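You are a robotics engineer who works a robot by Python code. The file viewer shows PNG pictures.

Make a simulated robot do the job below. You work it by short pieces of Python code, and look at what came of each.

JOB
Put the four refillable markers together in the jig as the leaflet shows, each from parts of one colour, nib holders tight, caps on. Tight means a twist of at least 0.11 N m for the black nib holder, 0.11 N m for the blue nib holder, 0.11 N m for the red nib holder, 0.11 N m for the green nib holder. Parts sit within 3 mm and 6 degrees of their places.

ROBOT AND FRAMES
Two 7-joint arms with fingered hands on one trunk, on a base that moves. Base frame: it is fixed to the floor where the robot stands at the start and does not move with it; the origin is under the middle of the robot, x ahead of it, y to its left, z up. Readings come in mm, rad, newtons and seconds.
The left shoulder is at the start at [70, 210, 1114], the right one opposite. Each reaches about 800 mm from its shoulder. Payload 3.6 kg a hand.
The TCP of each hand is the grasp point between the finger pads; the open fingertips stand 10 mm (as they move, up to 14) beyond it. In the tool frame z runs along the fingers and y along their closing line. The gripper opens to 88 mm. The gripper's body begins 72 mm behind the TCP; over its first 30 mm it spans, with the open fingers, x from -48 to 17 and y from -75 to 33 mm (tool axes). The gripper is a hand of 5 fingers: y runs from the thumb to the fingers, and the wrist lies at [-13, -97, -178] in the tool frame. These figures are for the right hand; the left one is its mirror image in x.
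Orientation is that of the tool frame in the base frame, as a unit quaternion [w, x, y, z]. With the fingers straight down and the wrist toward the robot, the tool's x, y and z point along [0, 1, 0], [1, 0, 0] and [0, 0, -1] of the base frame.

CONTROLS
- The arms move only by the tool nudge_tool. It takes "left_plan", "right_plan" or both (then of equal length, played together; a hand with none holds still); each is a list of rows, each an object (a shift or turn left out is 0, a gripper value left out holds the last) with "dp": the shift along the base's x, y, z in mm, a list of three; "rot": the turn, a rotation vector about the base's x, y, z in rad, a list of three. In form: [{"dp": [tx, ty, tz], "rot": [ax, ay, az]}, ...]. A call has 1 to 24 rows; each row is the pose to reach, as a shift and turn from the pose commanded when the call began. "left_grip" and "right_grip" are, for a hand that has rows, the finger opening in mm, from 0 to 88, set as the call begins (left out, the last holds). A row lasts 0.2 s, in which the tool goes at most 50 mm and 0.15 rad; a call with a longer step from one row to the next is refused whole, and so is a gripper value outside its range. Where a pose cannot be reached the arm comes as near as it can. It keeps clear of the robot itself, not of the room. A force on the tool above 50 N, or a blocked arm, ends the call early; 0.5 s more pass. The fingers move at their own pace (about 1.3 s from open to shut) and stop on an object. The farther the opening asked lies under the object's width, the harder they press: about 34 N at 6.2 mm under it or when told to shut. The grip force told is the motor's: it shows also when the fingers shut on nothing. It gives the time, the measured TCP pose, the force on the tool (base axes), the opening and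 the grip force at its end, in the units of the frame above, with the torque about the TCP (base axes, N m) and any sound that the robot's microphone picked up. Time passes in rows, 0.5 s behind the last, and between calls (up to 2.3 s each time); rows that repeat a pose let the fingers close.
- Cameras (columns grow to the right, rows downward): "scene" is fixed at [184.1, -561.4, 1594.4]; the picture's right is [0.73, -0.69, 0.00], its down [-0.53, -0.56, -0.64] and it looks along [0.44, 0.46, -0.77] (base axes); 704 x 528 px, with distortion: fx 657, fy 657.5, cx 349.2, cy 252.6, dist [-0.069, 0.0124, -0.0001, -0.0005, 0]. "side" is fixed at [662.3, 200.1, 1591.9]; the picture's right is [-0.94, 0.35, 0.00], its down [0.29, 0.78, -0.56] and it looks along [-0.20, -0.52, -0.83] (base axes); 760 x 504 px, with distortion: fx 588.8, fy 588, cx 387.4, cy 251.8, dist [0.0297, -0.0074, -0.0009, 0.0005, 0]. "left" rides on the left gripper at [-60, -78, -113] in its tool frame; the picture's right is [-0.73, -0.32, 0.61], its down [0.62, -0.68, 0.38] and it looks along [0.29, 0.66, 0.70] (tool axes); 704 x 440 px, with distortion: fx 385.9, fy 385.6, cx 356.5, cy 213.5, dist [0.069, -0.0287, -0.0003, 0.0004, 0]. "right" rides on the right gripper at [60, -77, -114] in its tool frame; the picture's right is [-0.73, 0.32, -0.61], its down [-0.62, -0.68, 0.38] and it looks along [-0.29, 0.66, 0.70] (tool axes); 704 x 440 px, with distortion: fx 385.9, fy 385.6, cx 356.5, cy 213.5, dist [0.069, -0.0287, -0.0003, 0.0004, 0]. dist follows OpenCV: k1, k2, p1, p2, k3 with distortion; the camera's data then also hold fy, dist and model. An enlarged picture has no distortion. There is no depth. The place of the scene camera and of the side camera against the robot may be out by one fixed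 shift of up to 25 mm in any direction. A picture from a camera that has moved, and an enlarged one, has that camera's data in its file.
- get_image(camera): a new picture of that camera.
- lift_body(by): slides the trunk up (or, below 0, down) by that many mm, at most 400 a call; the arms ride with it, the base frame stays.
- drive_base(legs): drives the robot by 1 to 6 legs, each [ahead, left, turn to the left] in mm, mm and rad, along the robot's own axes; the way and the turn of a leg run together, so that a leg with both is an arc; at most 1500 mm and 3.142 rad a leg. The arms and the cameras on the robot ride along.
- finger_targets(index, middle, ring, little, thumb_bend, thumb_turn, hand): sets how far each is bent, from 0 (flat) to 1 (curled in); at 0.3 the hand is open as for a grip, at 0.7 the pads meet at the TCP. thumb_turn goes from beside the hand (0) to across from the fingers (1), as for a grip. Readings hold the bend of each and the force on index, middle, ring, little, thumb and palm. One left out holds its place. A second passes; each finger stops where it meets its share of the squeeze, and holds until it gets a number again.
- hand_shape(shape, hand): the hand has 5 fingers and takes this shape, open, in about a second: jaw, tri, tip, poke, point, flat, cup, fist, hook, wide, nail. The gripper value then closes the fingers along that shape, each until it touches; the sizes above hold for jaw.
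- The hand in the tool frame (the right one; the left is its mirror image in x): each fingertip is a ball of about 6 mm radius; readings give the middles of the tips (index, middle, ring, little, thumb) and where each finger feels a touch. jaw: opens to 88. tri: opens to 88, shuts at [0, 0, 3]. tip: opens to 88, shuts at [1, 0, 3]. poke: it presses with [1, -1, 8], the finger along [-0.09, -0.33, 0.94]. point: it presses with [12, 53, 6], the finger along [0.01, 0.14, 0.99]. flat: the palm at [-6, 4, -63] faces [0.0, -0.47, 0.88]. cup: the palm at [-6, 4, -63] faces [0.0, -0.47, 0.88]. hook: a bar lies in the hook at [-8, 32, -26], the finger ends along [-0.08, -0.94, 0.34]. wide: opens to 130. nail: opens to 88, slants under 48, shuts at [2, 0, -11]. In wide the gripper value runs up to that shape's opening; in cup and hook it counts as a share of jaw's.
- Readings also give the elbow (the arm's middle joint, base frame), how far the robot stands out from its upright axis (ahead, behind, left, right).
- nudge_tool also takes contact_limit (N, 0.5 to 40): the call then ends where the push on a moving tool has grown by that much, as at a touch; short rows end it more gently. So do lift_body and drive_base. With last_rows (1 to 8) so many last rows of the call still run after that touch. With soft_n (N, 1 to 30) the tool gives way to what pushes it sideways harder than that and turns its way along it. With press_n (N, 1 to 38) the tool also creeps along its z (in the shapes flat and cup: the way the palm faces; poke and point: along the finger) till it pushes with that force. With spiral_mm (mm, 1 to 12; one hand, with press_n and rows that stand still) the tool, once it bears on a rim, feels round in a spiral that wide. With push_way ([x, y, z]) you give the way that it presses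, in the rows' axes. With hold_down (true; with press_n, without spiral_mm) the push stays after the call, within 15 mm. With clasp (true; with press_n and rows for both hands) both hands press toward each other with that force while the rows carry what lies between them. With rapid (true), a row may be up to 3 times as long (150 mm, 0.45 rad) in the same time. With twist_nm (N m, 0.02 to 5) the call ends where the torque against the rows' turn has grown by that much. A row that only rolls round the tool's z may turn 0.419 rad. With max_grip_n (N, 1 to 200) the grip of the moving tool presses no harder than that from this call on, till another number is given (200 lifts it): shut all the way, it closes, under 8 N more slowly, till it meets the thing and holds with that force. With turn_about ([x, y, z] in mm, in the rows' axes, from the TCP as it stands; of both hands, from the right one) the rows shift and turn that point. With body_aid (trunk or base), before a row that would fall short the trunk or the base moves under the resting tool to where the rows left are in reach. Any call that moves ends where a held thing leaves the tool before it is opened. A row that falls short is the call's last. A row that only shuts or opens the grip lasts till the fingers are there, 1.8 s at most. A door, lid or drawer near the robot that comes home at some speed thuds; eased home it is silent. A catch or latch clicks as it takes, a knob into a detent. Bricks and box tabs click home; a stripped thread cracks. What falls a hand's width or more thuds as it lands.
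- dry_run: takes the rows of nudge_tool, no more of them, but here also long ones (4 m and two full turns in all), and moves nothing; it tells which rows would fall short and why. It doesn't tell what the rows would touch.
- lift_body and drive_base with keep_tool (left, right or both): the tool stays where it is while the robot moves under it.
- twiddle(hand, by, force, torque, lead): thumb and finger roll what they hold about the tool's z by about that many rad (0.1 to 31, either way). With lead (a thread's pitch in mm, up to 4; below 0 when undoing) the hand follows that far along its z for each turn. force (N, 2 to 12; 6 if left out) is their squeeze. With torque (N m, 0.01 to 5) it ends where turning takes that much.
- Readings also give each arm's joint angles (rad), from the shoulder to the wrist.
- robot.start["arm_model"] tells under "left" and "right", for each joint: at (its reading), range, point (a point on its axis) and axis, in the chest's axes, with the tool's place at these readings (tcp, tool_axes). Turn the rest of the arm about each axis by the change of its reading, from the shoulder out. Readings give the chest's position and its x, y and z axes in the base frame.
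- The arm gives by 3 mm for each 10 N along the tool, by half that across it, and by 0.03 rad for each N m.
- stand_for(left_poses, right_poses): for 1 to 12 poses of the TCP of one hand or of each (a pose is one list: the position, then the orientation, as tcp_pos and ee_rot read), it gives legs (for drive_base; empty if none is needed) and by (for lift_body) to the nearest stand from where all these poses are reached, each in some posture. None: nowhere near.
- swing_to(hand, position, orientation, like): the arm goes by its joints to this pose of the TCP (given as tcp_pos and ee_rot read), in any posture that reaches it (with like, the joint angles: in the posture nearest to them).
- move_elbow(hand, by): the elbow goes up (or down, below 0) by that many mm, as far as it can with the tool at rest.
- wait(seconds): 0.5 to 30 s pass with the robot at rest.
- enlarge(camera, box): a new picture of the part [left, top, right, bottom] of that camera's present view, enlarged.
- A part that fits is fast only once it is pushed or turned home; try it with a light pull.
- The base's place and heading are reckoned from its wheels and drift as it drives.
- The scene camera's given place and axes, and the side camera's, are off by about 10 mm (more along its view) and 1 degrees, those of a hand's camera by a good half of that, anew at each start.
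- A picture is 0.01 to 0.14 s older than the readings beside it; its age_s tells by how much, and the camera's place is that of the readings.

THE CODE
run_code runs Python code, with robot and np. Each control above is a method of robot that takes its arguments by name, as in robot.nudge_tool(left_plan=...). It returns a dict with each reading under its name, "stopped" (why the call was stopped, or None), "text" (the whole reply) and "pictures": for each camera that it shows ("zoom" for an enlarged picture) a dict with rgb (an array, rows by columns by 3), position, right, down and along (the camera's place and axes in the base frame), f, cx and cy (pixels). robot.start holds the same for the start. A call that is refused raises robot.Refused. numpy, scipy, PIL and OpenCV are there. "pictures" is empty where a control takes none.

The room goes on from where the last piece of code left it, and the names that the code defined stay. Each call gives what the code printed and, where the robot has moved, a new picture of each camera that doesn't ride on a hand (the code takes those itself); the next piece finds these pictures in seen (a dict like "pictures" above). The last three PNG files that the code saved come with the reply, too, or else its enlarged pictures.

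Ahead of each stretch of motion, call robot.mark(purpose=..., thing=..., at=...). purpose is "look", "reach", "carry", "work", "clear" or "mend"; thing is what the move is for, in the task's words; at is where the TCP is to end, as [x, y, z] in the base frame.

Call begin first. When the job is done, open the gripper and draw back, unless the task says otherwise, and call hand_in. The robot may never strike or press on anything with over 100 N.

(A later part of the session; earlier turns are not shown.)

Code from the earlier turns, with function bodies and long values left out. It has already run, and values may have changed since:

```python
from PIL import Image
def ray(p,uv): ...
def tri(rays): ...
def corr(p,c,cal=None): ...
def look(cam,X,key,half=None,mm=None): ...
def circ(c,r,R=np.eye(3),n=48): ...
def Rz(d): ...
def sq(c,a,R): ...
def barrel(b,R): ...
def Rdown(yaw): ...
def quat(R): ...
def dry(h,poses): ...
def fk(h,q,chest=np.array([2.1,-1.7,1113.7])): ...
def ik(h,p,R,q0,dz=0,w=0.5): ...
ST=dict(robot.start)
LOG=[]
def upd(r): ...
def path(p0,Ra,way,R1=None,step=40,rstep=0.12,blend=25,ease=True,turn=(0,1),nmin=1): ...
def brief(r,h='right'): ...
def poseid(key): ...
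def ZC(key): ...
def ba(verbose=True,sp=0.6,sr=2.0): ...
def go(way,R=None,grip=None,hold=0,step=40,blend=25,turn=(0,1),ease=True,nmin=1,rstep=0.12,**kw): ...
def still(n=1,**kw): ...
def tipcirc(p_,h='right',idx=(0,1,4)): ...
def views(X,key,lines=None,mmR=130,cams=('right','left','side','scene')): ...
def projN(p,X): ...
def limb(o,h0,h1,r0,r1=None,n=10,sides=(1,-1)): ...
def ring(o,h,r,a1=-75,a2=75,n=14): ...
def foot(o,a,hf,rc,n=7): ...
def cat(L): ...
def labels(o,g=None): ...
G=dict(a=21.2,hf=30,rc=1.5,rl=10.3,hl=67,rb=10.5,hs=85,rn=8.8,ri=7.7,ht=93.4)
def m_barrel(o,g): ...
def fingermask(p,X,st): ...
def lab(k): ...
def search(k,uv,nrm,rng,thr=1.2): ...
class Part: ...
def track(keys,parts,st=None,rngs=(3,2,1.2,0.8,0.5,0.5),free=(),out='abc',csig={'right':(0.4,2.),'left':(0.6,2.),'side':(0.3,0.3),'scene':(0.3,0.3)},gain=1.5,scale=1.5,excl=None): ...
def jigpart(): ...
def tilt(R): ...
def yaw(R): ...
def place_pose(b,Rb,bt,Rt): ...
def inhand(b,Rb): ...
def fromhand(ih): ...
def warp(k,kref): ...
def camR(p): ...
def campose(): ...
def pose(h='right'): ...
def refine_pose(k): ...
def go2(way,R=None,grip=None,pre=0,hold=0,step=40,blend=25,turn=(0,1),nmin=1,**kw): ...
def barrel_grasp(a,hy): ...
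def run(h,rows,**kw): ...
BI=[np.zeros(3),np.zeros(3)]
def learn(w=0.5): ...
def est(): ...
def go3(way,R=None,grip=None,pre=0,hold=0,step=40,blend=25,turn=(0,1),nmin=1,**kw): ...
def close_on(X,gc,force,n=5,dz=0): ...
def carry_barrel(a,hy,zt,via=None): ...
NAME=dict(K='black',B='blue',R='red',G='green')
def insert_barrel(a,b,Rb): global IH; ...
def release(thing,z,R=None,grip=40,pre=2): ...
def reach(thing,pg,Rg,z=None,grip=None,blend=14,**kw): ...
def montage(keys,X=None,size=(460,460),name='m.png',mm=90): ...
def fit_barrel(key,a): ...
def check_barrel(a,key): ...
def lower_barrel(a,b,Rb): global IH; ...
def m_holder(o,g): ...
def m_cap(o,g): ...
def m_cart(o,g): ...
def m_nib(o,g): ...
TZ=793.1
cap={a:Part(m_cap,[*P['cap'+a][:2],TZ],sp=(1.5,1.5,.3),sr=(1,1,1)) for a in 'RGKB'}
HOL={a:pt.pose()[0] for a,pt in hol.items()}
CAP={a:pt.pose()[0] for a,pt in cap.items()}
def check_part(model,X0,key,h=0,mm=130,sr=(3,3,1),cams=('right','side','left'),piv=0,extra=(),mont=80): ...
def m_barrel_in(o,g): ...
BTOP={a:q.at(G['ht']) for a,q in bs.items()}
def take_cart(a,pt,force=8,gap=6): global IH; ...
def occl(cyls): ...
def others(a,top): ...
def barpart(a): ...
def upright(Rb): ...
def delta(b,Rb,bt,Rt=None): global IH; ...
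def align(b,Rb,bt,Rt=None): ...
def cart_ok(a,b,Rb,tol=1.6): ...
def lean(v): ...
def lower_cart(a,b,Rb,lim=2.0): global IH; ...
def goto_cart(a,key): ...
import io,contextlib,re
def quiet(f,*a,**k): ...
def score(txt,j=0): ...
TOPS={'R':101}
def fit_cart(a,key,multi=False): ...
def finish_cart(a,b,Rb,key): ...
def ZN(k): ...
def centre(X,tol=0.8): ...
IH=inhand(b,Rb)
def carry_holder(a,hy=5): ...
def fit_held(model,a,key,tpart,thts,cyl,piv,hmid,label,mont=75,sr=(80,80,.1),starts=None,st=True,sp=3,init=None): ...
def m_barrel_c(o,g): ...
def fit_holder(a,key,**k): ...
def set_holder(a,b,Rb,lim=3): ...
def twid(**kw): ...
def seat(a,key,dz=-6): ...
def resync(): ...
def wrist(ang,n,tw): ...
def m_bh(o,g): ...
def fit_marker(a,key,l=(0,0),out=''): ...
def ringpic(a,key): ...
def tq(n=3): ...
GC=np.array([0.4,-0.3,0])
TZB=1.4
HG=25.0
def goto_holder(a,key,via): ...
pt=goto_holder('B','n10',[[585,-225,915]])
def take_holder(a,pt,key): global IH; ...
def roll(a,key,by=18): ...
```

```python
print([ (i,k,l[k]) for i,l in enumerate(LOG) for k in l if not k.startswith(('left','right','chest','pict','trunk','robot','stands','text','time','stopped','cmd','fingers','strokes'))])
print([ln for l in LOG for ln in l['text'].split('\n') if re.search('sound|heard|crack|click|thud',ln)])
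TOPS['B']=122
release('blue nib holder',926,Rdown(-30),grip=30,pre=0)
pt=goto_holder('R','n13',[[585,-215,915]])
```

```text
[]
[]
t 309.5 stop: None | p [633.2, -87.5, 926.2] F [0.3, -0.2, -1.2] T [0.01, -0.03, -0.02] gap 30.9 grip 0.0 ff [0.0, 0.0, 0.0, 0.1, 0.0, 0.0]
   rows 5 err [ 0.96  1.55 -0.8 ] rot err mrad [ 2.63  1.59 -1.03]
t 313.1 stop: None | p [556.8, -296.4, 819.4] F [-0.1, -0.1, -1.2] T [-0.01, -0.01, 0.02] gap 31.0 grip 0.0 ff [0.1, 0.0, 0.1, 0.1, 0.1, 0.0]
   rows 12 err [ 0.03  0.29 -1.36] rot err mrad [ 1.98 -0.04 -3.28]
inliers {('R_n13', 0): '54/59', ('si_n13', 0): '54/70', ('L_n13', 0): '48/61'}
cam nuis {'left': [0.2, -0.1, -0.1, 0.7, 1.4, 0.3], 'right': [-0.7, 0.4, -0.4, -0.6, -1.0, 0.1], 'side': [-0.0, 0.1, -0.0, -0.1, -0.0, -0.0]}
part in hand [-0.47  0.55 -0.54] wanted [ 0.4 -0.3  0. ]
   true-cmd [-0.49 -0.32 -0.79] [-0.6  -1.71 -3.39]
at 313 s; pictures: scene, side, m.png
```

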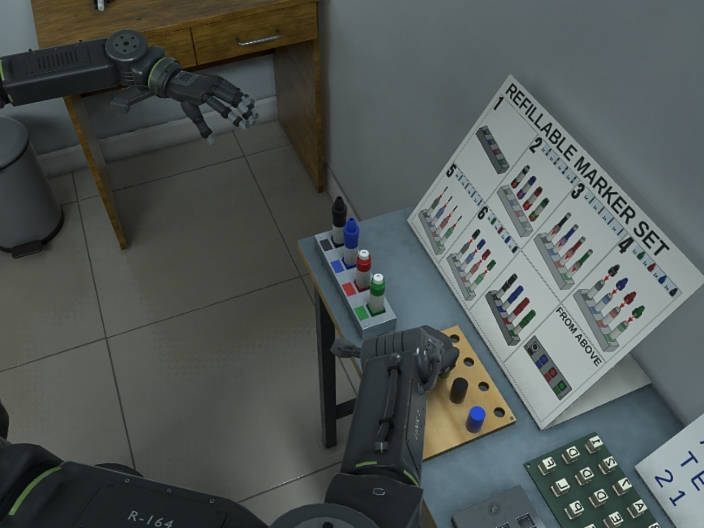

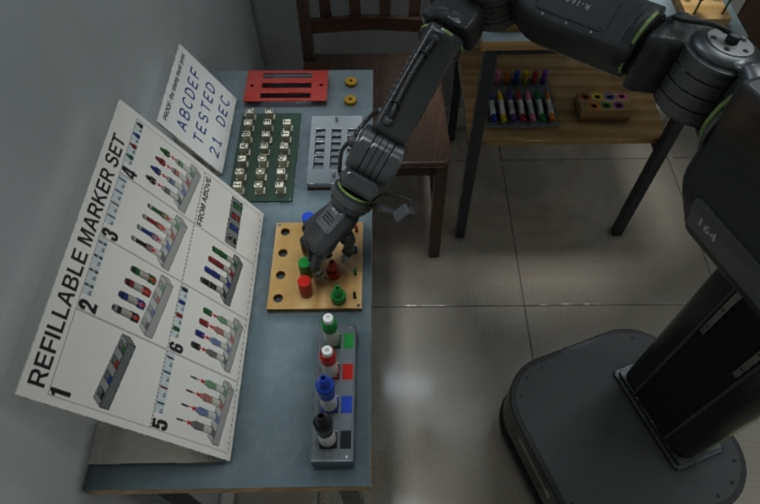

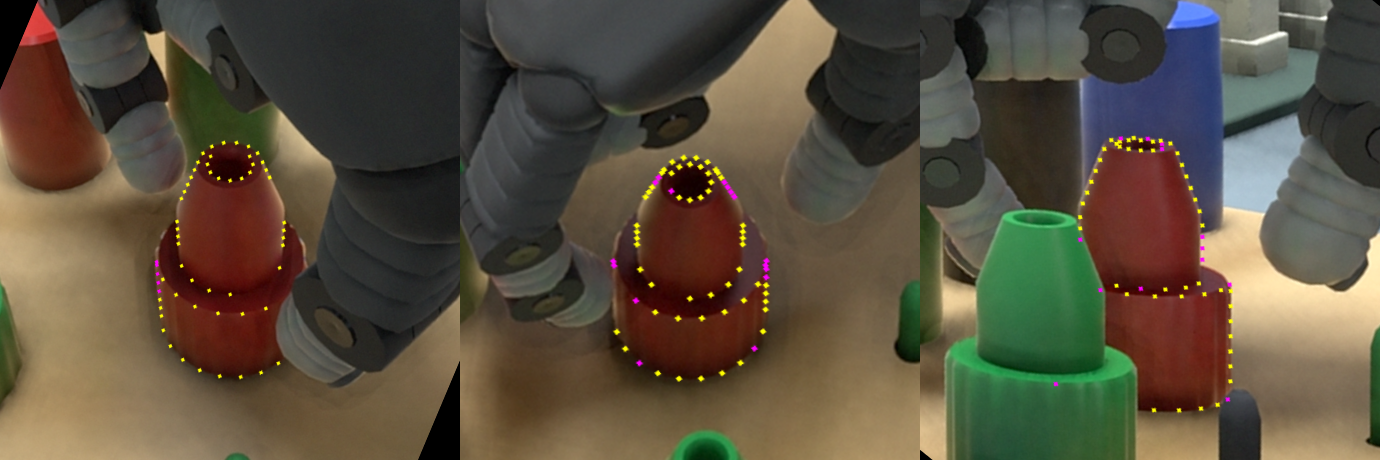

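```python
b,Rb=take_holder('R',pt,'n14')
```

```text
centring [ 1.04 -0.63  1.93]
t 313.9 stop: None | p [558.4, -298.8, 820.1] F [0.2, 1.2, -0.1] T [0.04, 0.01, -0.04] gap 31.0 grip 0.1 ff [0.0, 0.0, 0.0, 0.0, 0.0, 0.0]
t 316.1 stop: None | p [558.1, -299.2, 820.3] F [-0.1, -0.3, 0.4] T [-0.04, 0.0, -0.01] gap 14.3 grip 9.0 ff [7.3, 0.1, 0.1, 0.0, 7.4, 0.0]
[1.1, 12.6, 2.7] [0.1, -10.8, 1.8]
t 319.4 stop: None | p [615.9, -131.3, 916.7] F [0.1, 0.3, 0.1] T [-0.01, 0.01, 0.02] gap 13.5 grip 9.2 ff [7.1, 0.0, 0.0, 0.0, 7.1, 0.0]
   rows 10 err [ 0.77  0.32 -1.83] rot err mrad [ 2.   -1.96  2.69]
[1.1, 12.6, 2.7] [1.1, -10.5, 2.2]
(209, 243) (199, 217) holder foot - mouth [1.01 1.97 9.66] lean [ 0.41 -0.01] | grip in hand [1.49 0.19 0.02] [  0.16   0.57 -57.3 ]
   true-cmd [ 0.94 -0.1  -1.25] [ 1.47 -2.93  1.1 ]
t 322.4 stop: stopped in row 12 (right hand): the force on the tool changed by as much as was asked; the commanded pose now lies on the row's line, as far along as the tool got | p [613.5, -134.3, 902.4] F [0.3, -0.9, 1.7] T [-0.01, 0.02, -0.03] gap 13.4 grip 8.8 ff [7.4, 0.0, 0.0, 0.1, 7.3, 0.0]
(208, 247) (195, 207) holder foot - mouth [ 0.03 -0.05 -4.  ] lean [-0.15 -0.16] | grip in hand [1.34 0.39 0.28] [ -0.09  -0.06 -57.3 ]
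   true-cmd [ 0.14 -0.75  0.09] [-1.15  5.05 -1.1 ]
at 322 s; pictures: scene, side, m.png
```

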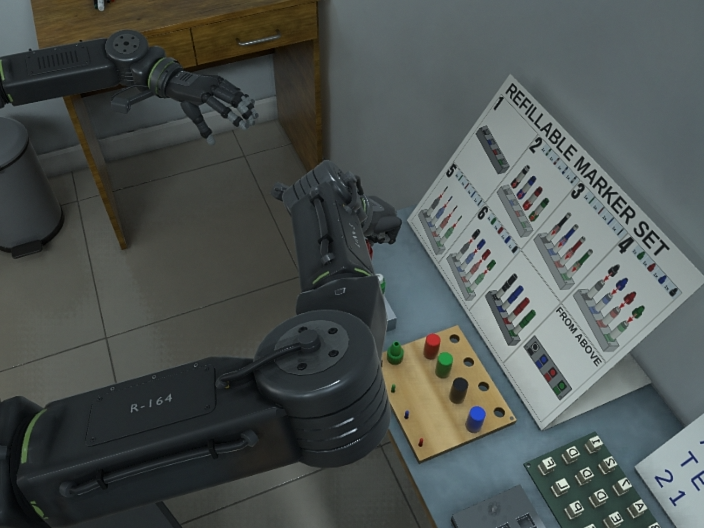

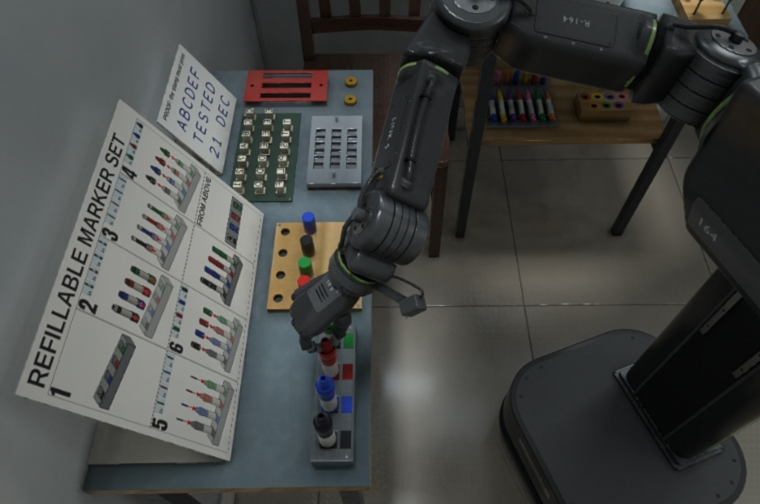

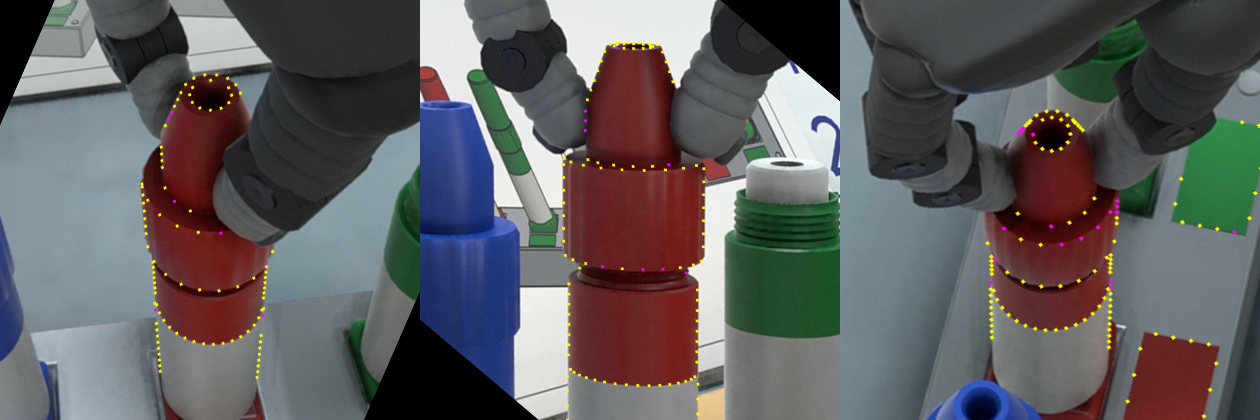

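```python
def roll(a,key,by=16.3,lead=1.3):
    p,_=pose(); robot.mark(purpose='work',thing=NAME[a]+' nib holder',at=[float(p[0]),float(p[1]),float(p[2]-3.5)])
    r=twid(by=by,force=7,lead=lead,torque=0.13); b,Rb=seat(a,key,-8); resync(); return b,Rb
b,Rb=roll('R','n15')
```

```text
t 366.1 stop: None | p [611.6, -134.1, 899.0] F [-0.8, 0.3, 0.3] T [0.01, -0.02, 0.0] gap 20.7 grip 0.0 ff [0.0, 0.0, 0.0, 0.0, 0.0, 0.0]
    {'stopped': None, 'fingers rolled': 16.336, 'strokes': 22}
    [6.8, 15.6, 3.5] [-4.5, -14.4, 3.3] moved [ 0.52  0.14 -2.69]
(218, 257) (186, 194) holder foot - mouth [-0.12 -0.1  -8.5 ] lean [0.3  0.19] | grip in hand [1.64 1.79 1.28] [  0.31   0.36 -57.3 ]
   true-cmd [-0.49 -0.47 -3.43] [ 0.52  6.24 -0.49]
at 366 s; pictures: scene, side, m.png
```

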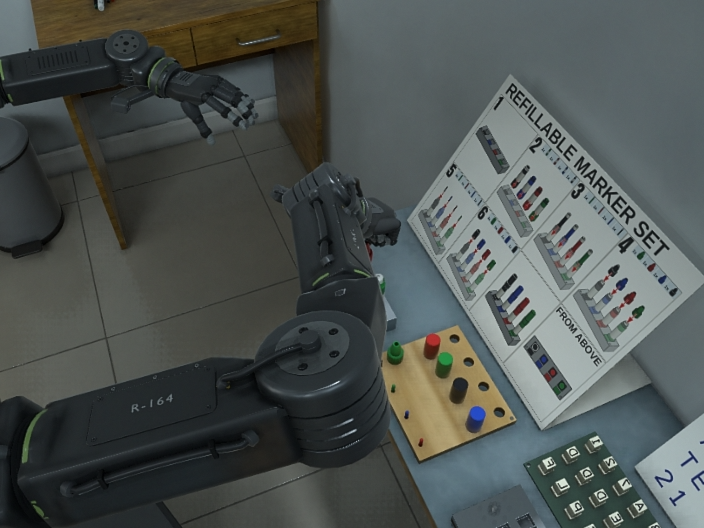

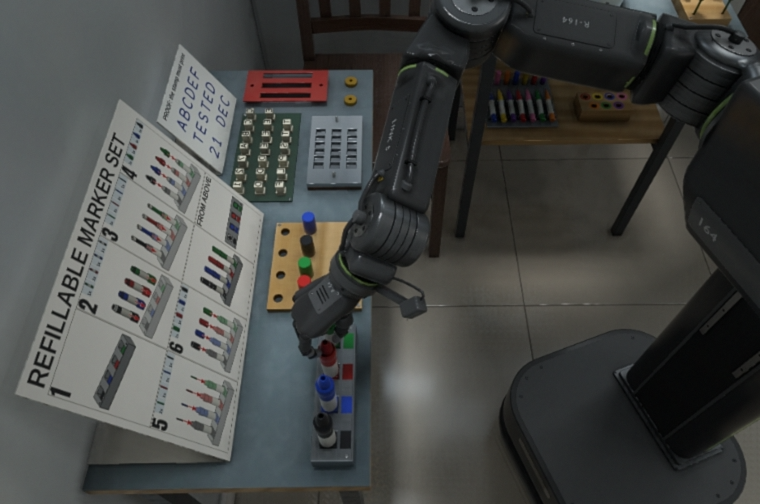

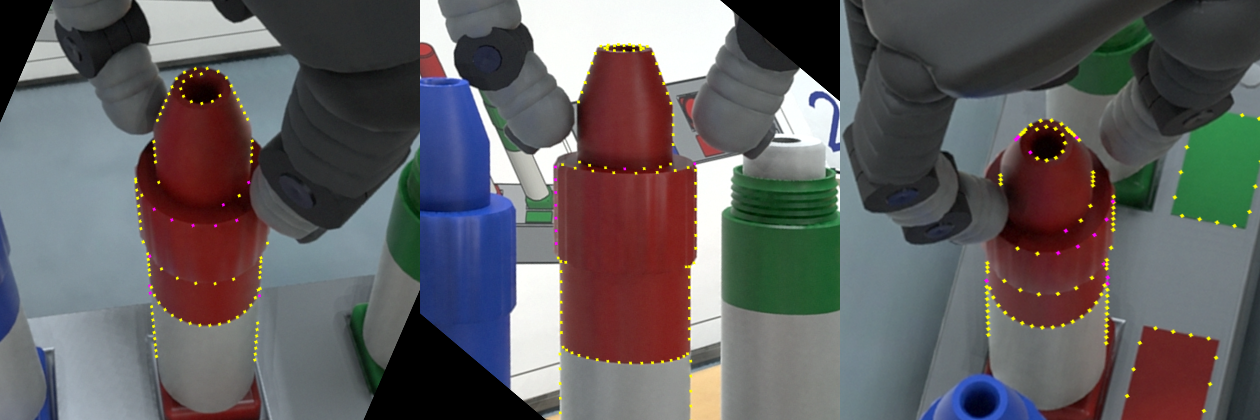

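```python
TOPS['R']=122
release('red nib holder',926,Rdown(7),grip=30,pre=1)
pt=goto_holder('G','n16',[[578,-225,922]])
```

```text
t 367.4 stop: None | p [612.1, -134.8, 927.3] F [0.2, -0.2, -0.3] T [-0.01, 0.01, 0.0] gap 29.7 grip 0.0 ff [0.1, 0.1, 0.0, 0.0, 0.1, 0.0]
   rows 2 err [ 0.36 -0.24  0.09] rot err mrad [-1.62 -4.88  0.38]
t 370.0 stop: None | p [564.9, -250.7, 817.8] F [0.2, 0.0, 0.0] T [0.01, 0.02, 0.01] gap 29.7 grip 0.0 ff [0.0, 0.0, 0.0, 0.0, 0.1, 0.0]
   rows 8 err [-1.21  1.01 -2.25] rot err mrad [ 2.09 -8.22 -1.91]
inliers {('R_n16', 0): '55/67', ('si_n16', 0): '67/77', ('L_n16', 0): '69/73'}
cam nuis {'left': [0.3, 0.2, 0.0, -1.2, 1.4, 0.9], 'right': [0.5, 0.4, -0.2, -0.6, 0.5, -0.1], 'side': [0.0, 0.3, -0.0, -0.2, 0.0, -0.0]}
part in hand [-0.41  0.86 -0.67] wanted [ 0.4 -0.3  0. ]
   true-cmd [-0.92 -0.44 -0.93] [-2.48 -8.75 -2.34]
at 370 s; pictures: scene, side, m.png
```

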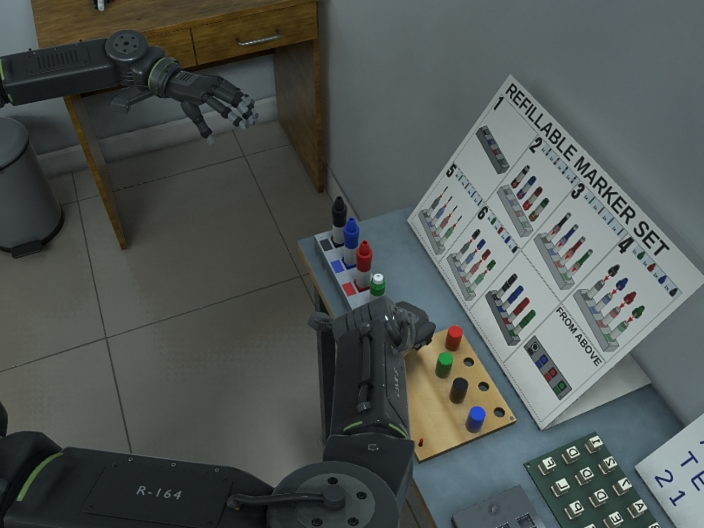

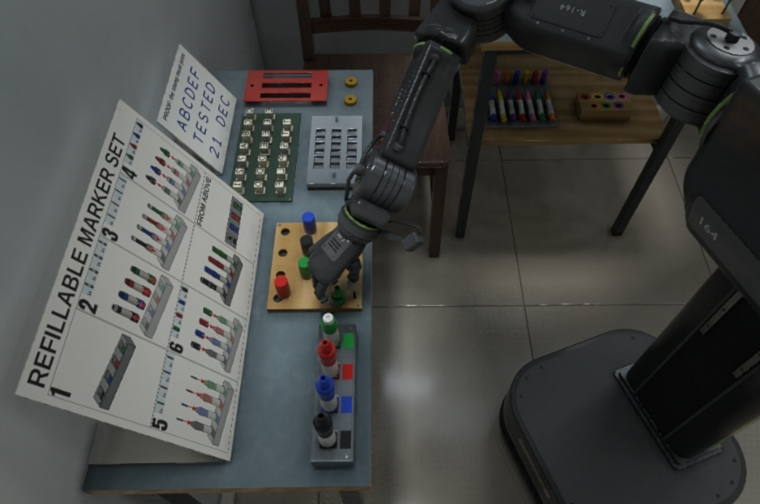

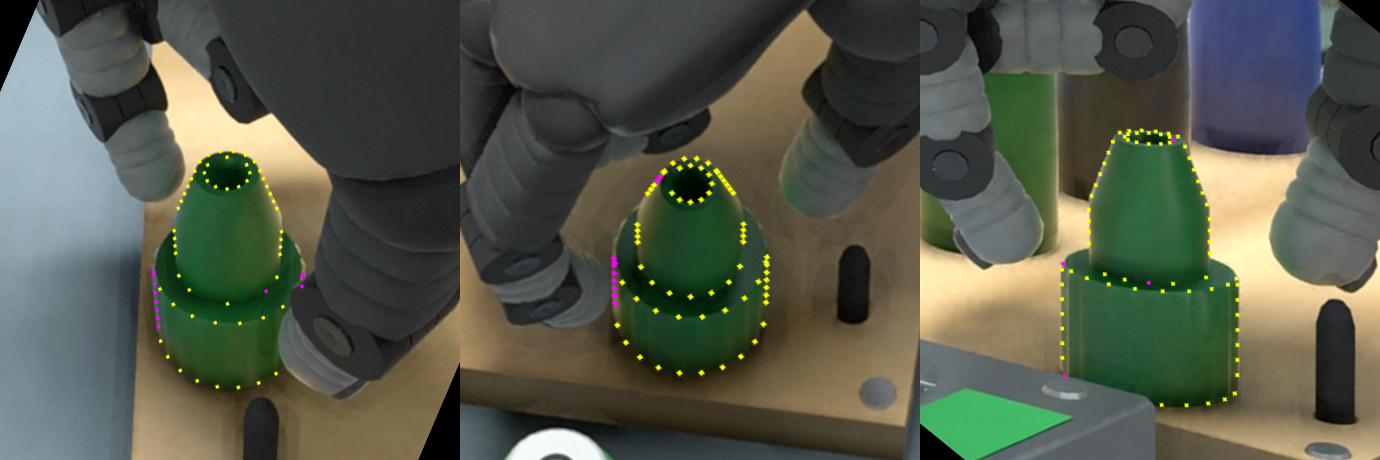

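```python
G['Cr0']=10.9; G['Cr1']=10.4
def m_cap(o,g):
    r0,r1,H=g['Cr0'],g['Cr1'],g['Ch']; rr=lambda h:r0+(r1-r0)*h/(H-1)
    return cat([limb(o,2,H-3,rr(2),rr(H-3),n=14),ring(o,0,r0,-75,75,14),ring(o,H-1,r1,-75,75,10),ring(o,H,r1-1,125,235,8)])
ps=corr(seen['scene'],'scene');pi=corr(seen['side'],'side'); x,e=tri([ray(ps,(455,331)),ray(pi,(281,281))]); print(x,e)
ks=[look('scene',x-[10,30,15],'capmv'),look('side',x-[10,30,15],'capmv'),look('left',x-[10,0,15],'capmv'),look('scene',CAP['K']+[0,-10,20],'capmv2'),look('side',CAP['K']+[0,-10,20],'capmv2')]
CAP['R']=np.r_[x[:2],TZ]
cp={a:Part(m_cap,CAP[a],sp=(3,3,.5),sr=(30,30,.1),piv=15) for a in 'RGKB'}
g=track(ks,list(cp.values()),st=ST,free=['Cr0','Cr1','Ch'],out='ab')
for a,q in cp.items(): print(a,q.pose()[0],q.pose()[0]-cap[a].pose()[0],q.pose()[1][:2,2]*57.3)
```

```text
[ 641.17 -291.86  831.62] [0.11111889885147275, 0.11111889885143425]
inliers {('sc_capmv', 0): '58/60', ('sc_capmv', 1): '58/60', ('sc_capmv', 2): '36/43', ('si_capmv', 0): '54/58', ('si_capmv', 1): '38/40', ('si_capmv', 2): '38/42', ('si_capmv', 3): '14/15', ('L_capmv', 0): '9/9', ('L_capmv', 1): '13/17', ('L_capmv', 2): '12/19', ('L_capmv', 3): '7/9', ('sc_capmv2', 1): '54/60', ('sc_capmv2', 2): '49/57', ('sc_capmv2', 3): '53/60', ('si_capmv2', 0): '10/12', ('si_capmv2', 1): '38/39', ('si_capmv2', 2): '40/43', ('si_capmv2', 3): '56/60'}
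cam nuis {'left': [0.2, 0.1, -0.0, -1.5, 1.1, 1.9], 'scene': [0.1, 0.1, 0.0, -0.1, 0.1, 0.0], 'side': [0.0, 0.1, -0.1, -0.1, -0.0, -0.0]}
{'Cr0': 10.99, 'Cr1': 10.49, 'Ch': 37.79}
R [ 641.72 -292.78  793.19] [ 33.31 -12.41   0.12] [ 0.12 -0.02]
G [ 598.17 -312.91  793.21] [ 0.13 -0.12  0.18] [-0.01  0.09]
K [ 583.1 -353.2  793.2] [ 0.05 -0.12  0.15] [0.13 0.05]
B [ 566.86 -396.78  793.22] [ 0.05 -0.19  0.08] [0.23 0.19]
at 370 s; pictures: a.png, b.png
```

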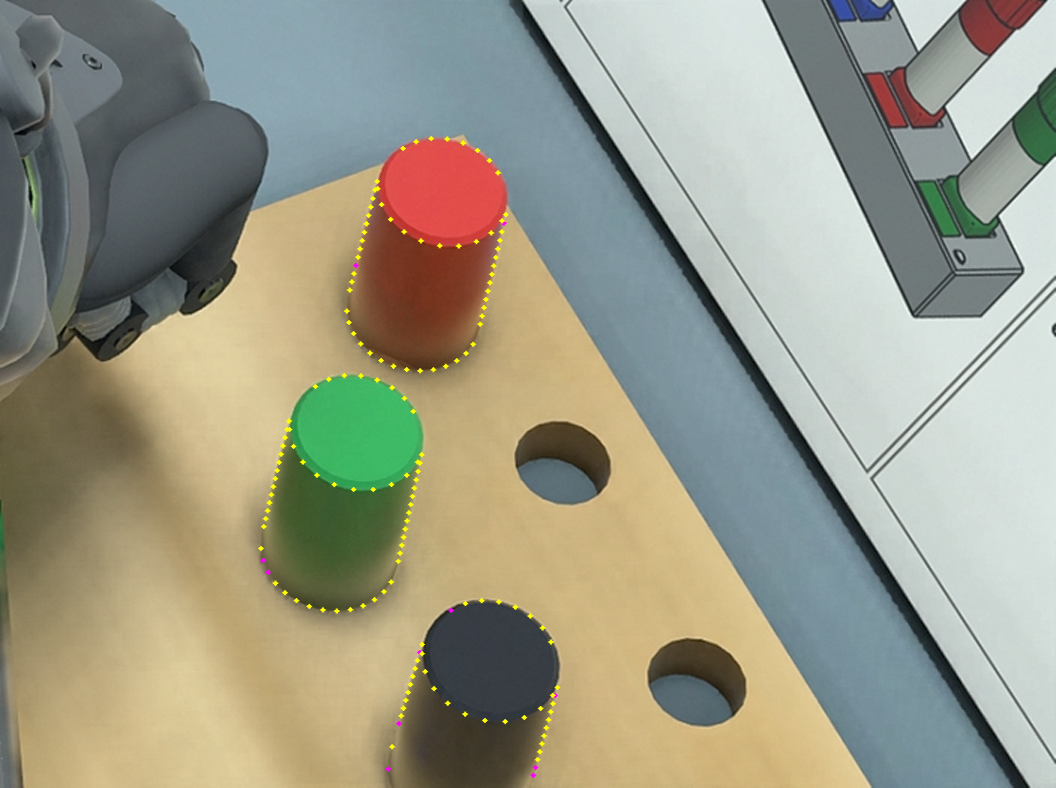

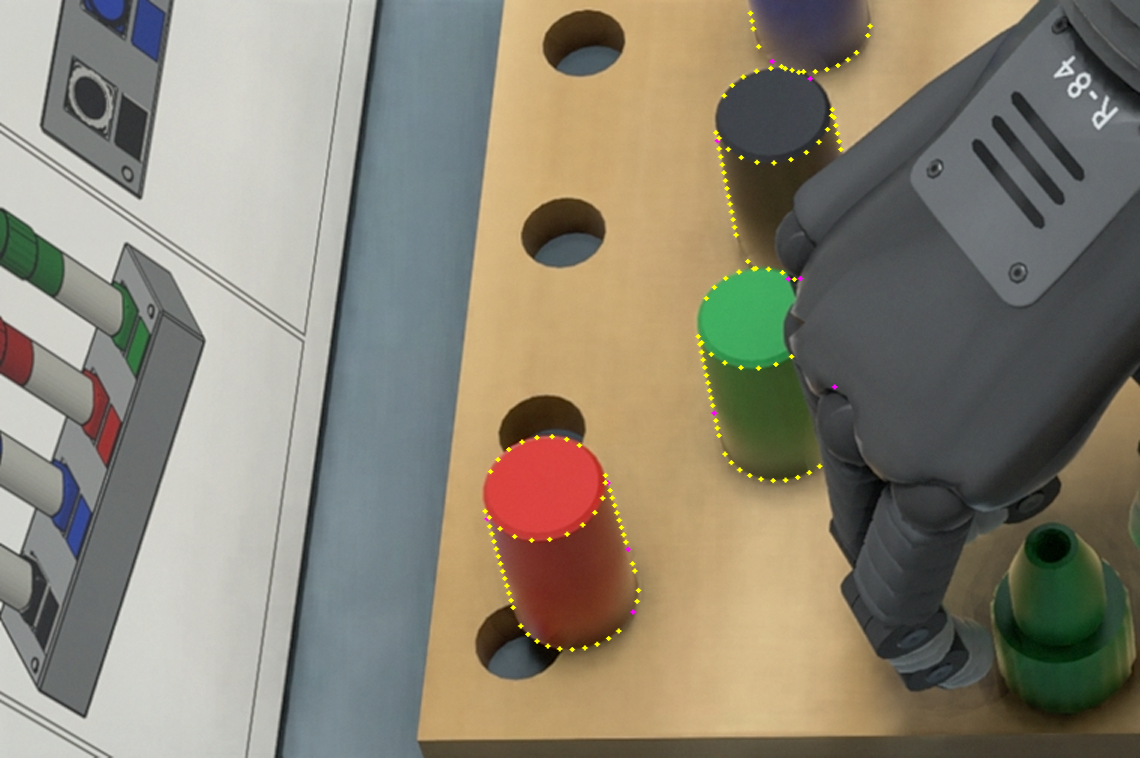

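```python
G.update(g); CAP={a:q.pose()[0] for a,q in cp.items()}
pt=check_part(m_holder,HOL['G'],'n16',h=HG,sr=(1,1,1),mont=70)
b,Rb=take_holder('G',pt,'n17')
```

```text
inliers {('R_n16', 0): '53/64', ('si_n16', 0): '67/77', ('L_n16', 0): '71/74'}
cam nuis {'left': [0.3, 0.2, 0.0, -1.2, 1.4, 0.9], 'right': [0.5, 0.4, -0.2, -0.6, 0.5, -0.2], 'side': [0.0, 0.3, -0.0, -0.2, 0.0, -0.0]}
part in hand [-0.38  0.83 -0.71] wanted [ 0.4 -0.3  0. ]
   true-cmd [-0.89 -0.46 -0.96] [-2.54 -8.76 -2.35]
   centring [ 1.27 -0.46  2.12]
t 370.9 stop: None | p [567.2, -248.9, 823.0] F [-0.2, -0.1, -0.2] T [-0.01, -0.03, -0.04] gap 29.7 grip 0.1 ff [0.0, 0.0, 0.1, 0.1, 0.1, 0.0]
t 372.8 stop: None | p [567.2, -248.9, 823.1] F [-0.3, -0.5, -0.3] T [0.01, 0.01, -0.04] gap 10.7 grip 9.1 ff [8.8, 0.1, 0.0, 0.1, 8.7, 0.0]
[-0.6, 10.8, 2.6] [0.4, -11.7, 2.8]
t 374.8 stop: None | p [598.2, -176.8, 917.5] F [0.0, -0.2, 0.7] T [-0.02, 0.02, -0.01] gap 10.8 grip 8.8 ff [9.0, 0.0, 0.2, 0.0, 9.0, 0.1]
   rows 7 err [ 1.24 -0.18  0.09] rot err mrad [-5.39 -1.68  2.66]
[-0.6, 10.8, 2.6] [0.6, -11.1, 1.4]
(217, 249) (198, 215) holder foot - mouth [-0.26  0.67 10.25] lean [1.64 0.33] | grip in hand [ 1.3  -0.23  0.96] [ -0.08   1.63 -57.28]
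   true-cmd [ 0.61 -1.06  0.34] [-8.7  -5.68  0.3 ]
t 377.8 stop: stopped in row 12 (right hand): the force on the tool changed by as much as was asked; the commanded pose now lies on the row's line, as far along as the tool got | p [599.0, -177.7, 903.6] F [-0.3, -0.1, 1.8] T [0.01, 0.0, -0.01] gap 11.7 grip 9.4 ff [8.7, 0.0, 0.0, 0.0, 8.7, 0.0]
(200, 246) (201, 208) holder foot - mouth [-0.07 -0.07 -3.96] lean [0.94 0.03] | grip in hand [ 0.49 -0.32  1.26] [ -0.11   2.83 -57.23]
   true-cmd [ 1.45 -0.46  0.08] [ -7.69 -10.31   2.1 ]
at 378 s; pictures: scene, side, m.png
```

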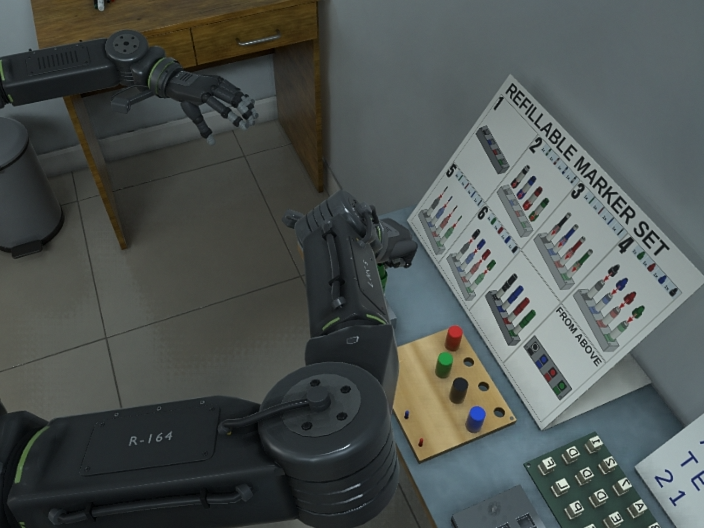

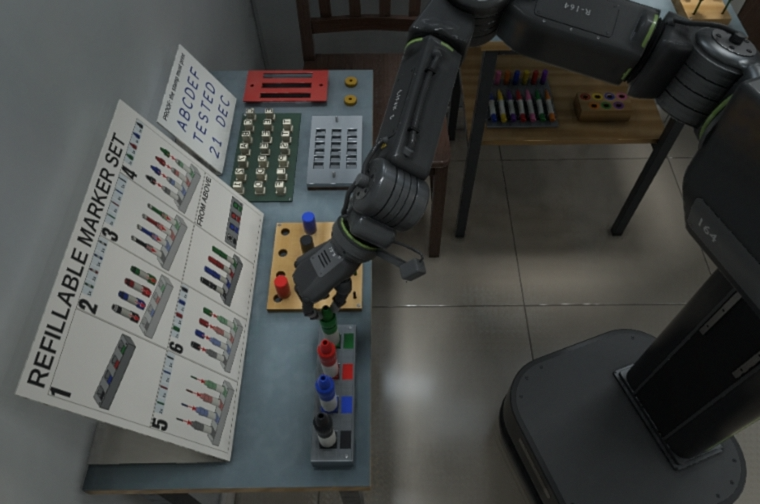

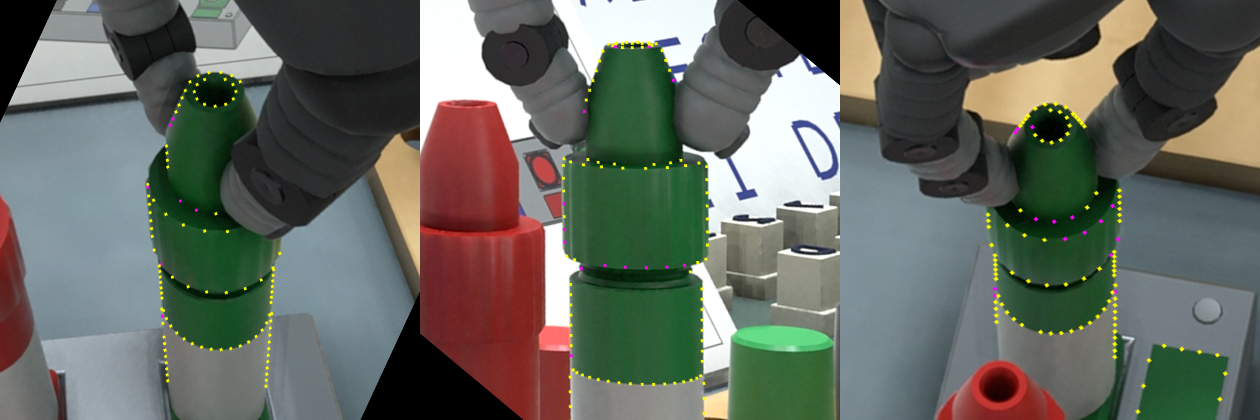

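```python
b,Rb=roll('G','n18',lead=1.7)
```

```text
t 421.6 stop: None | p [598.7, -177.1, 898.4] F [-0.1, 0.5, 0.5] T [0.02, -0.02, -0.01] gap 19.2 grip 0.0 ff [0.0, 0.0, 0.1, 0.0, 0.1, 0.0]
    {'stopped': None, 'fingers rolled': 16.336, 'strokes': 22}
    [3.0, 16.0, 3.3] [-2.8, -15.3, 2.5] moved [ 0.2   0.85 -6.45]
(223, 250) (188, 196) holder foot - mouth [-0.04 -0.09 -8.55] lean [ 0.24 -0.06] | grip in hand [ 0.79 -1.96 -0.02] [ -0.06   2.15 -57.26]
   true-cmd [ 1.9  -0.49 -5.8 ] [ -6.43 -10.69  -0.55]
at 422 s; pictures: scene, side, m.png
```

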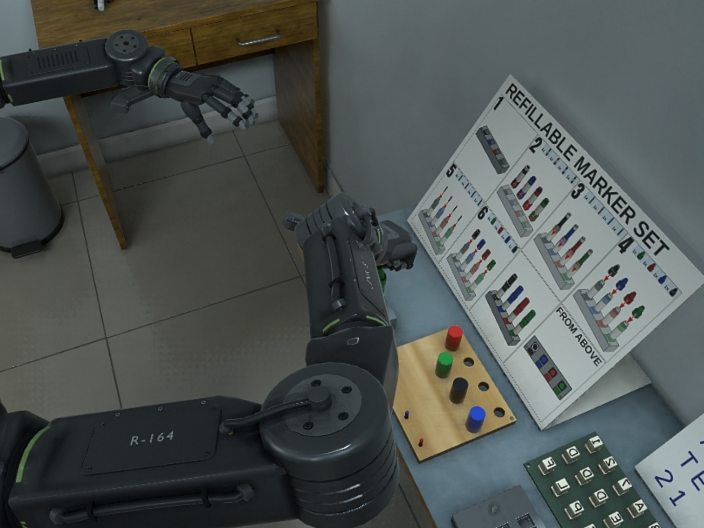

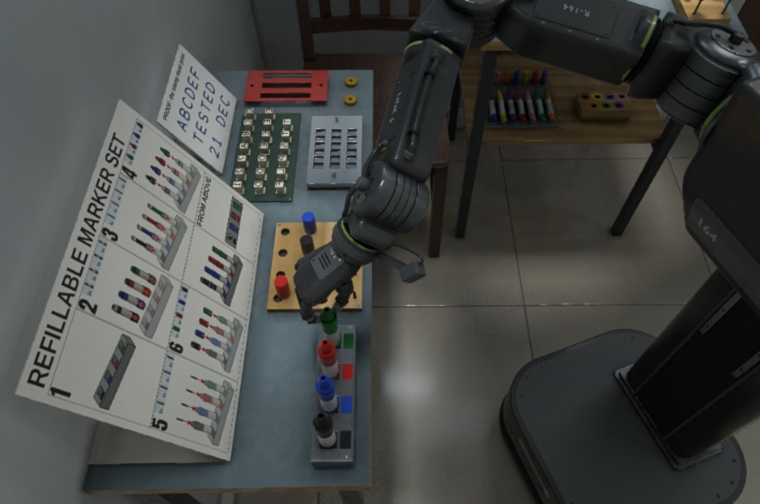

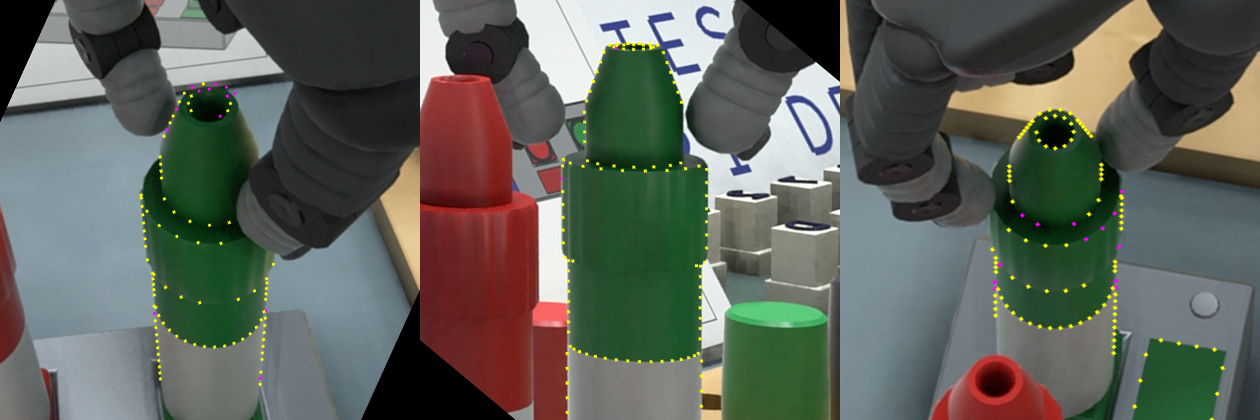

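```python
TOPS['G']=122
release('green nib holder',928,Rdown(12),grip=30,pre=1)
robot.mark(purpose='reach',thing='green nib holder',at=[597.,-177.,883.])
r=upd(robot.hand_shape(shape='tri',hand='right'))
GT=np.array([-0.8,-0.9,1.8])
def goto_ring(a,key):
    X=np.r_[BTOP[a][:2],872.0+9.0]; Rg=Rdown(22); pg=X-Rg@GT; p,_=est()
    robot.mark(purpose='reach',thing=NAME[a]+' nib holder',at=pg.tolist())
    r=go3([[pg[0],pg[1],p[2]-(0 if np.linalg.norm((pg-p)[:2])>15 else 5)],pg],Rg,grip=37,blend=10,step=16,turn=(0,.6)); return fit_marker(a,key)
q=goto_ring('G','m6')
```

```text
t 423.6 stop: None | p [599.2, -178.3, 929.1] F [0.3, -0.9, -0.3] T [-0.01, -0.04, -0.01] gap 29.3 grip 0.1 ff [0.0, 0.1, 0.0, 0.0, 0.0, 0.0]
   rows 3 err [-0.29 -0.15  0.5 ] rot err mrad [1.2  6.28 1.9 ]
t 426.0 stop: None | p [596.5, -178.4, 883.6] F [-0.4, -0.4, 0.3] T [0.01, 0.0, 0.0] gap 36.8 grip 0.2 ff [0.0, 0.0, 0.1, 0.0, 0.1, 0.1]
   rows 4 err [-0.56 -2.73 -1.37] rot err mrad [-2.56  8.96  0.67]
(294, 347) foot - pocket [  0.22   0.18 -23.66] lean [-0.01 -0.03] ring in hand [0.42 0.16 0.86]
   true-cmd [-0.2  -2.71 -0.87] [-4.11  8.94  2.89]
at 426 s; pictures: scene, side, m.png
```

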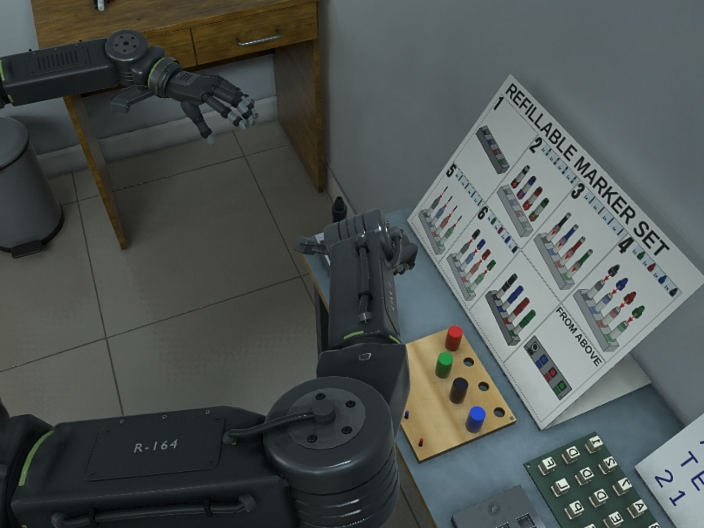

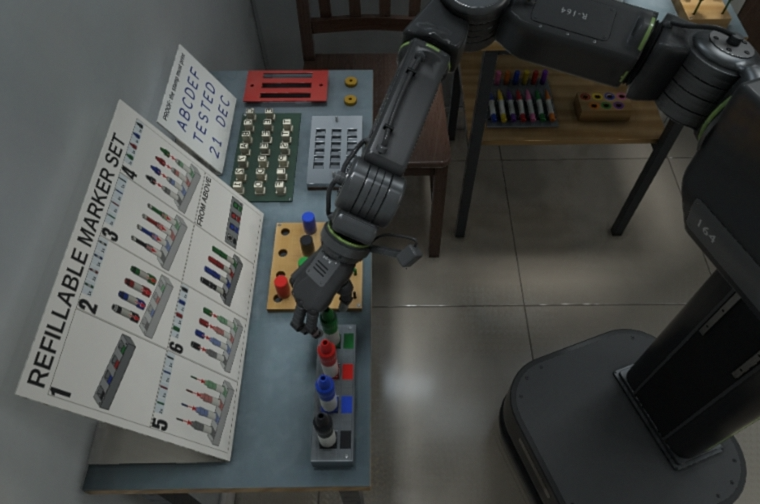

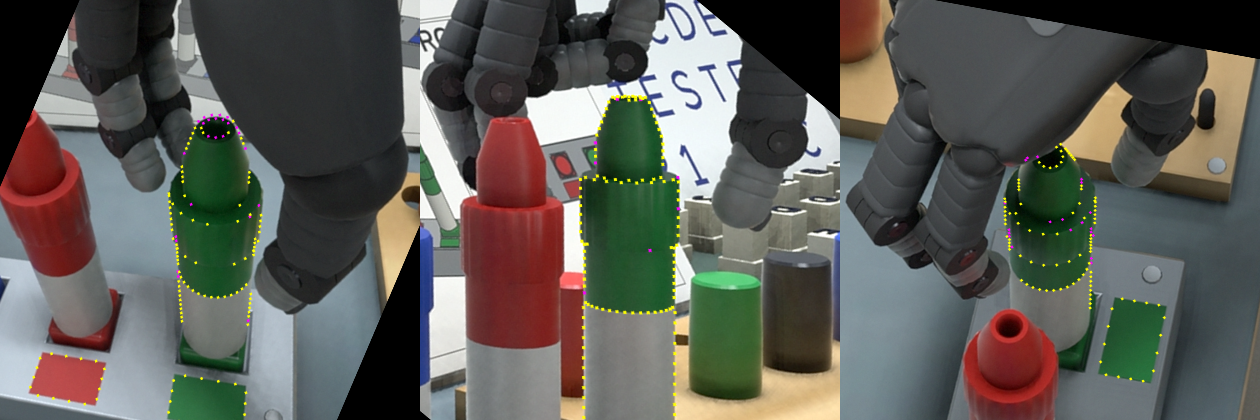

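```python
def tighten(a,q):
    global GC
    GC=np.r_[GT[:2],0]; p,R=pose(); d=q.at(84.4+9)-(p+R@GT); d[2]=min(d[2],0.3); print('   centring',d)
    robot.mark(purpose='work',thing=NAME[a]+' nib holder',at=(p+d).tolist())
    r=run('right',[{'dp':d.tolist()}]*7,right_grip=0,max_grip_n=16); print(r['right_fingertips'][:2],r['right_fingertips'][4])
    im0=ringpic(a,'t0'); r=wrist(0.72,24,0.15); im1=ringpic(a,'t1'); Image.fromarray(np.hstack([im0,im1])).save('a.png')
    if r['stopped'] and 'torque' in r['stopped']: return tq(2)
T=tighten('G',q)
```

```text
centring [0.53 1.53 0.3 ]
t 428.0 stop: None | p [597.5, -175.1, 884.4] F [1.0, -0.7, -0.3] T [0.01, -0.05, 0.0] gap 15.5 grip 13.6 ff [5.6, 5.8, 0.1, 0.1, 11.1, 0.0]
[[6.8, 12.3, 4.5], [-6.8, 13.9, 2.7]] [0.4, -15.3, 1.5]
t 434.9 stop: stopped in row 21 (right hand): the torque grew by the amount asked; the commanded pose is now the measured one | p [597.8, -174.6, 884.8] F [0.7, 2.1, 0.6] T [-0.02, -0.01, 0.14] gap 15.4 grip 16.1 ff [8.2, 8.5, 0.0, 0.0, 13.4, 0.2]
   turned 33.8 [8.2, 12.1, 3.0] [0.3, -14.7, 1.9] [[5.9, 9.2, 3.4], [-5.8, 10.8, 2.4], None, None, [0.0, -11.8, 2.4]] {}
   twist readings [0.14, 0.13, 0.13] mean 0.133 [0.03, 1.46, 0.2]
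at 436 s; pictures: scene, side, a.png
```

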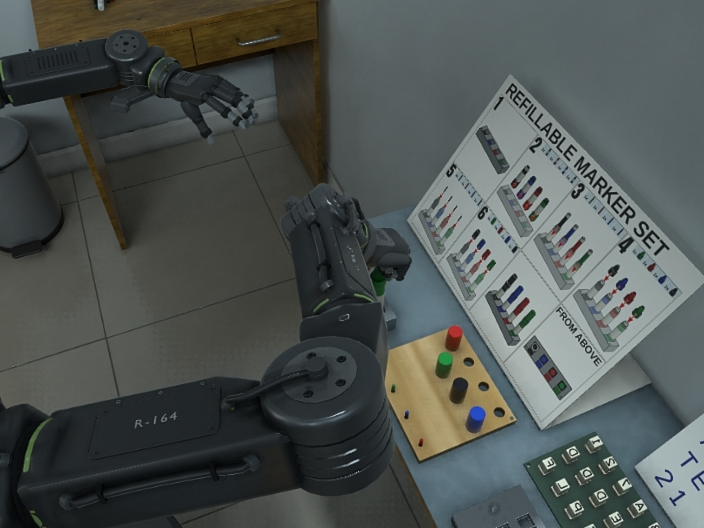

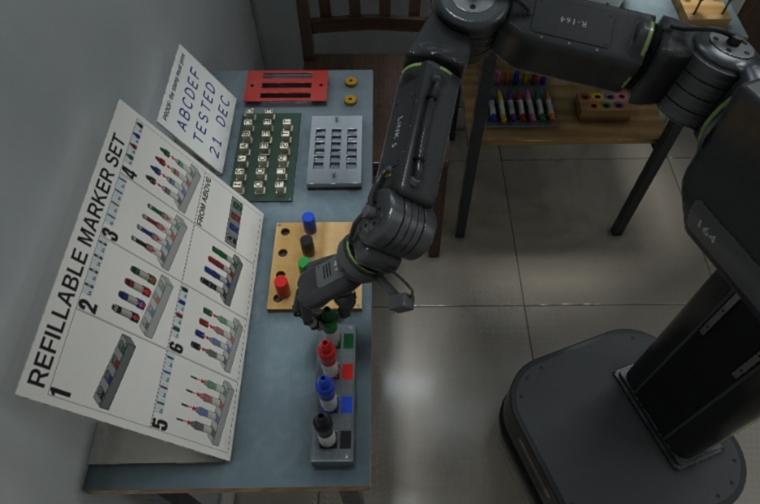

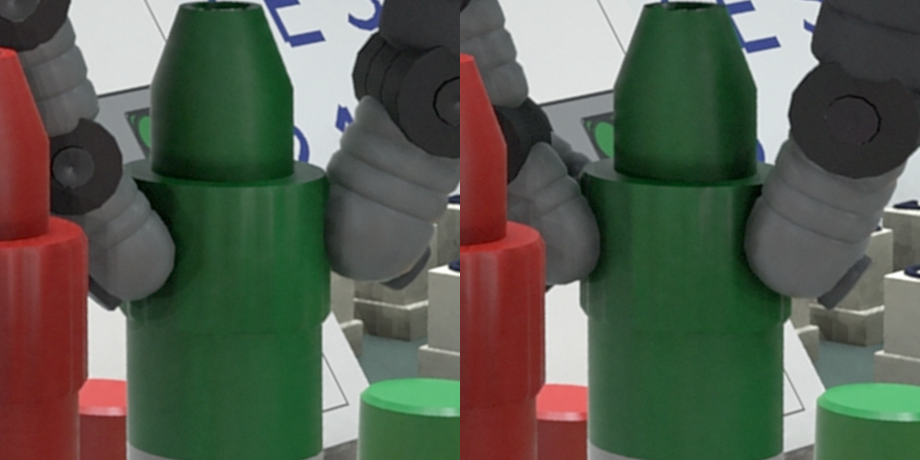

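```python
resync(); r=wrist(0.075,3,0.05); T=tq(2)
```

```text
t 436.9 stop: None | p [597.5, -174.6, 884.3] F [0.6, 1.3, 1.2] T [0.02, -0.01, 0.12] gap 15.8 grip 15.9 ff [8.8, 6.4, 0.0, 0.1, 12.6, 0.0]
   turned 4.0 [7.9, 10.8, 3.1] [0.3, -14.7, 1.9] [[6.0, 8.8, 2.8], [-7.0, 11.2, 2.9], None, None, [-1.5, -12.7, 1.0]] {}
   twist readings [0.12, 0.15, 0.16] mean 0.143 [0.35, 1.53, 1.73]
at 438 s; pictures: scene, side
```

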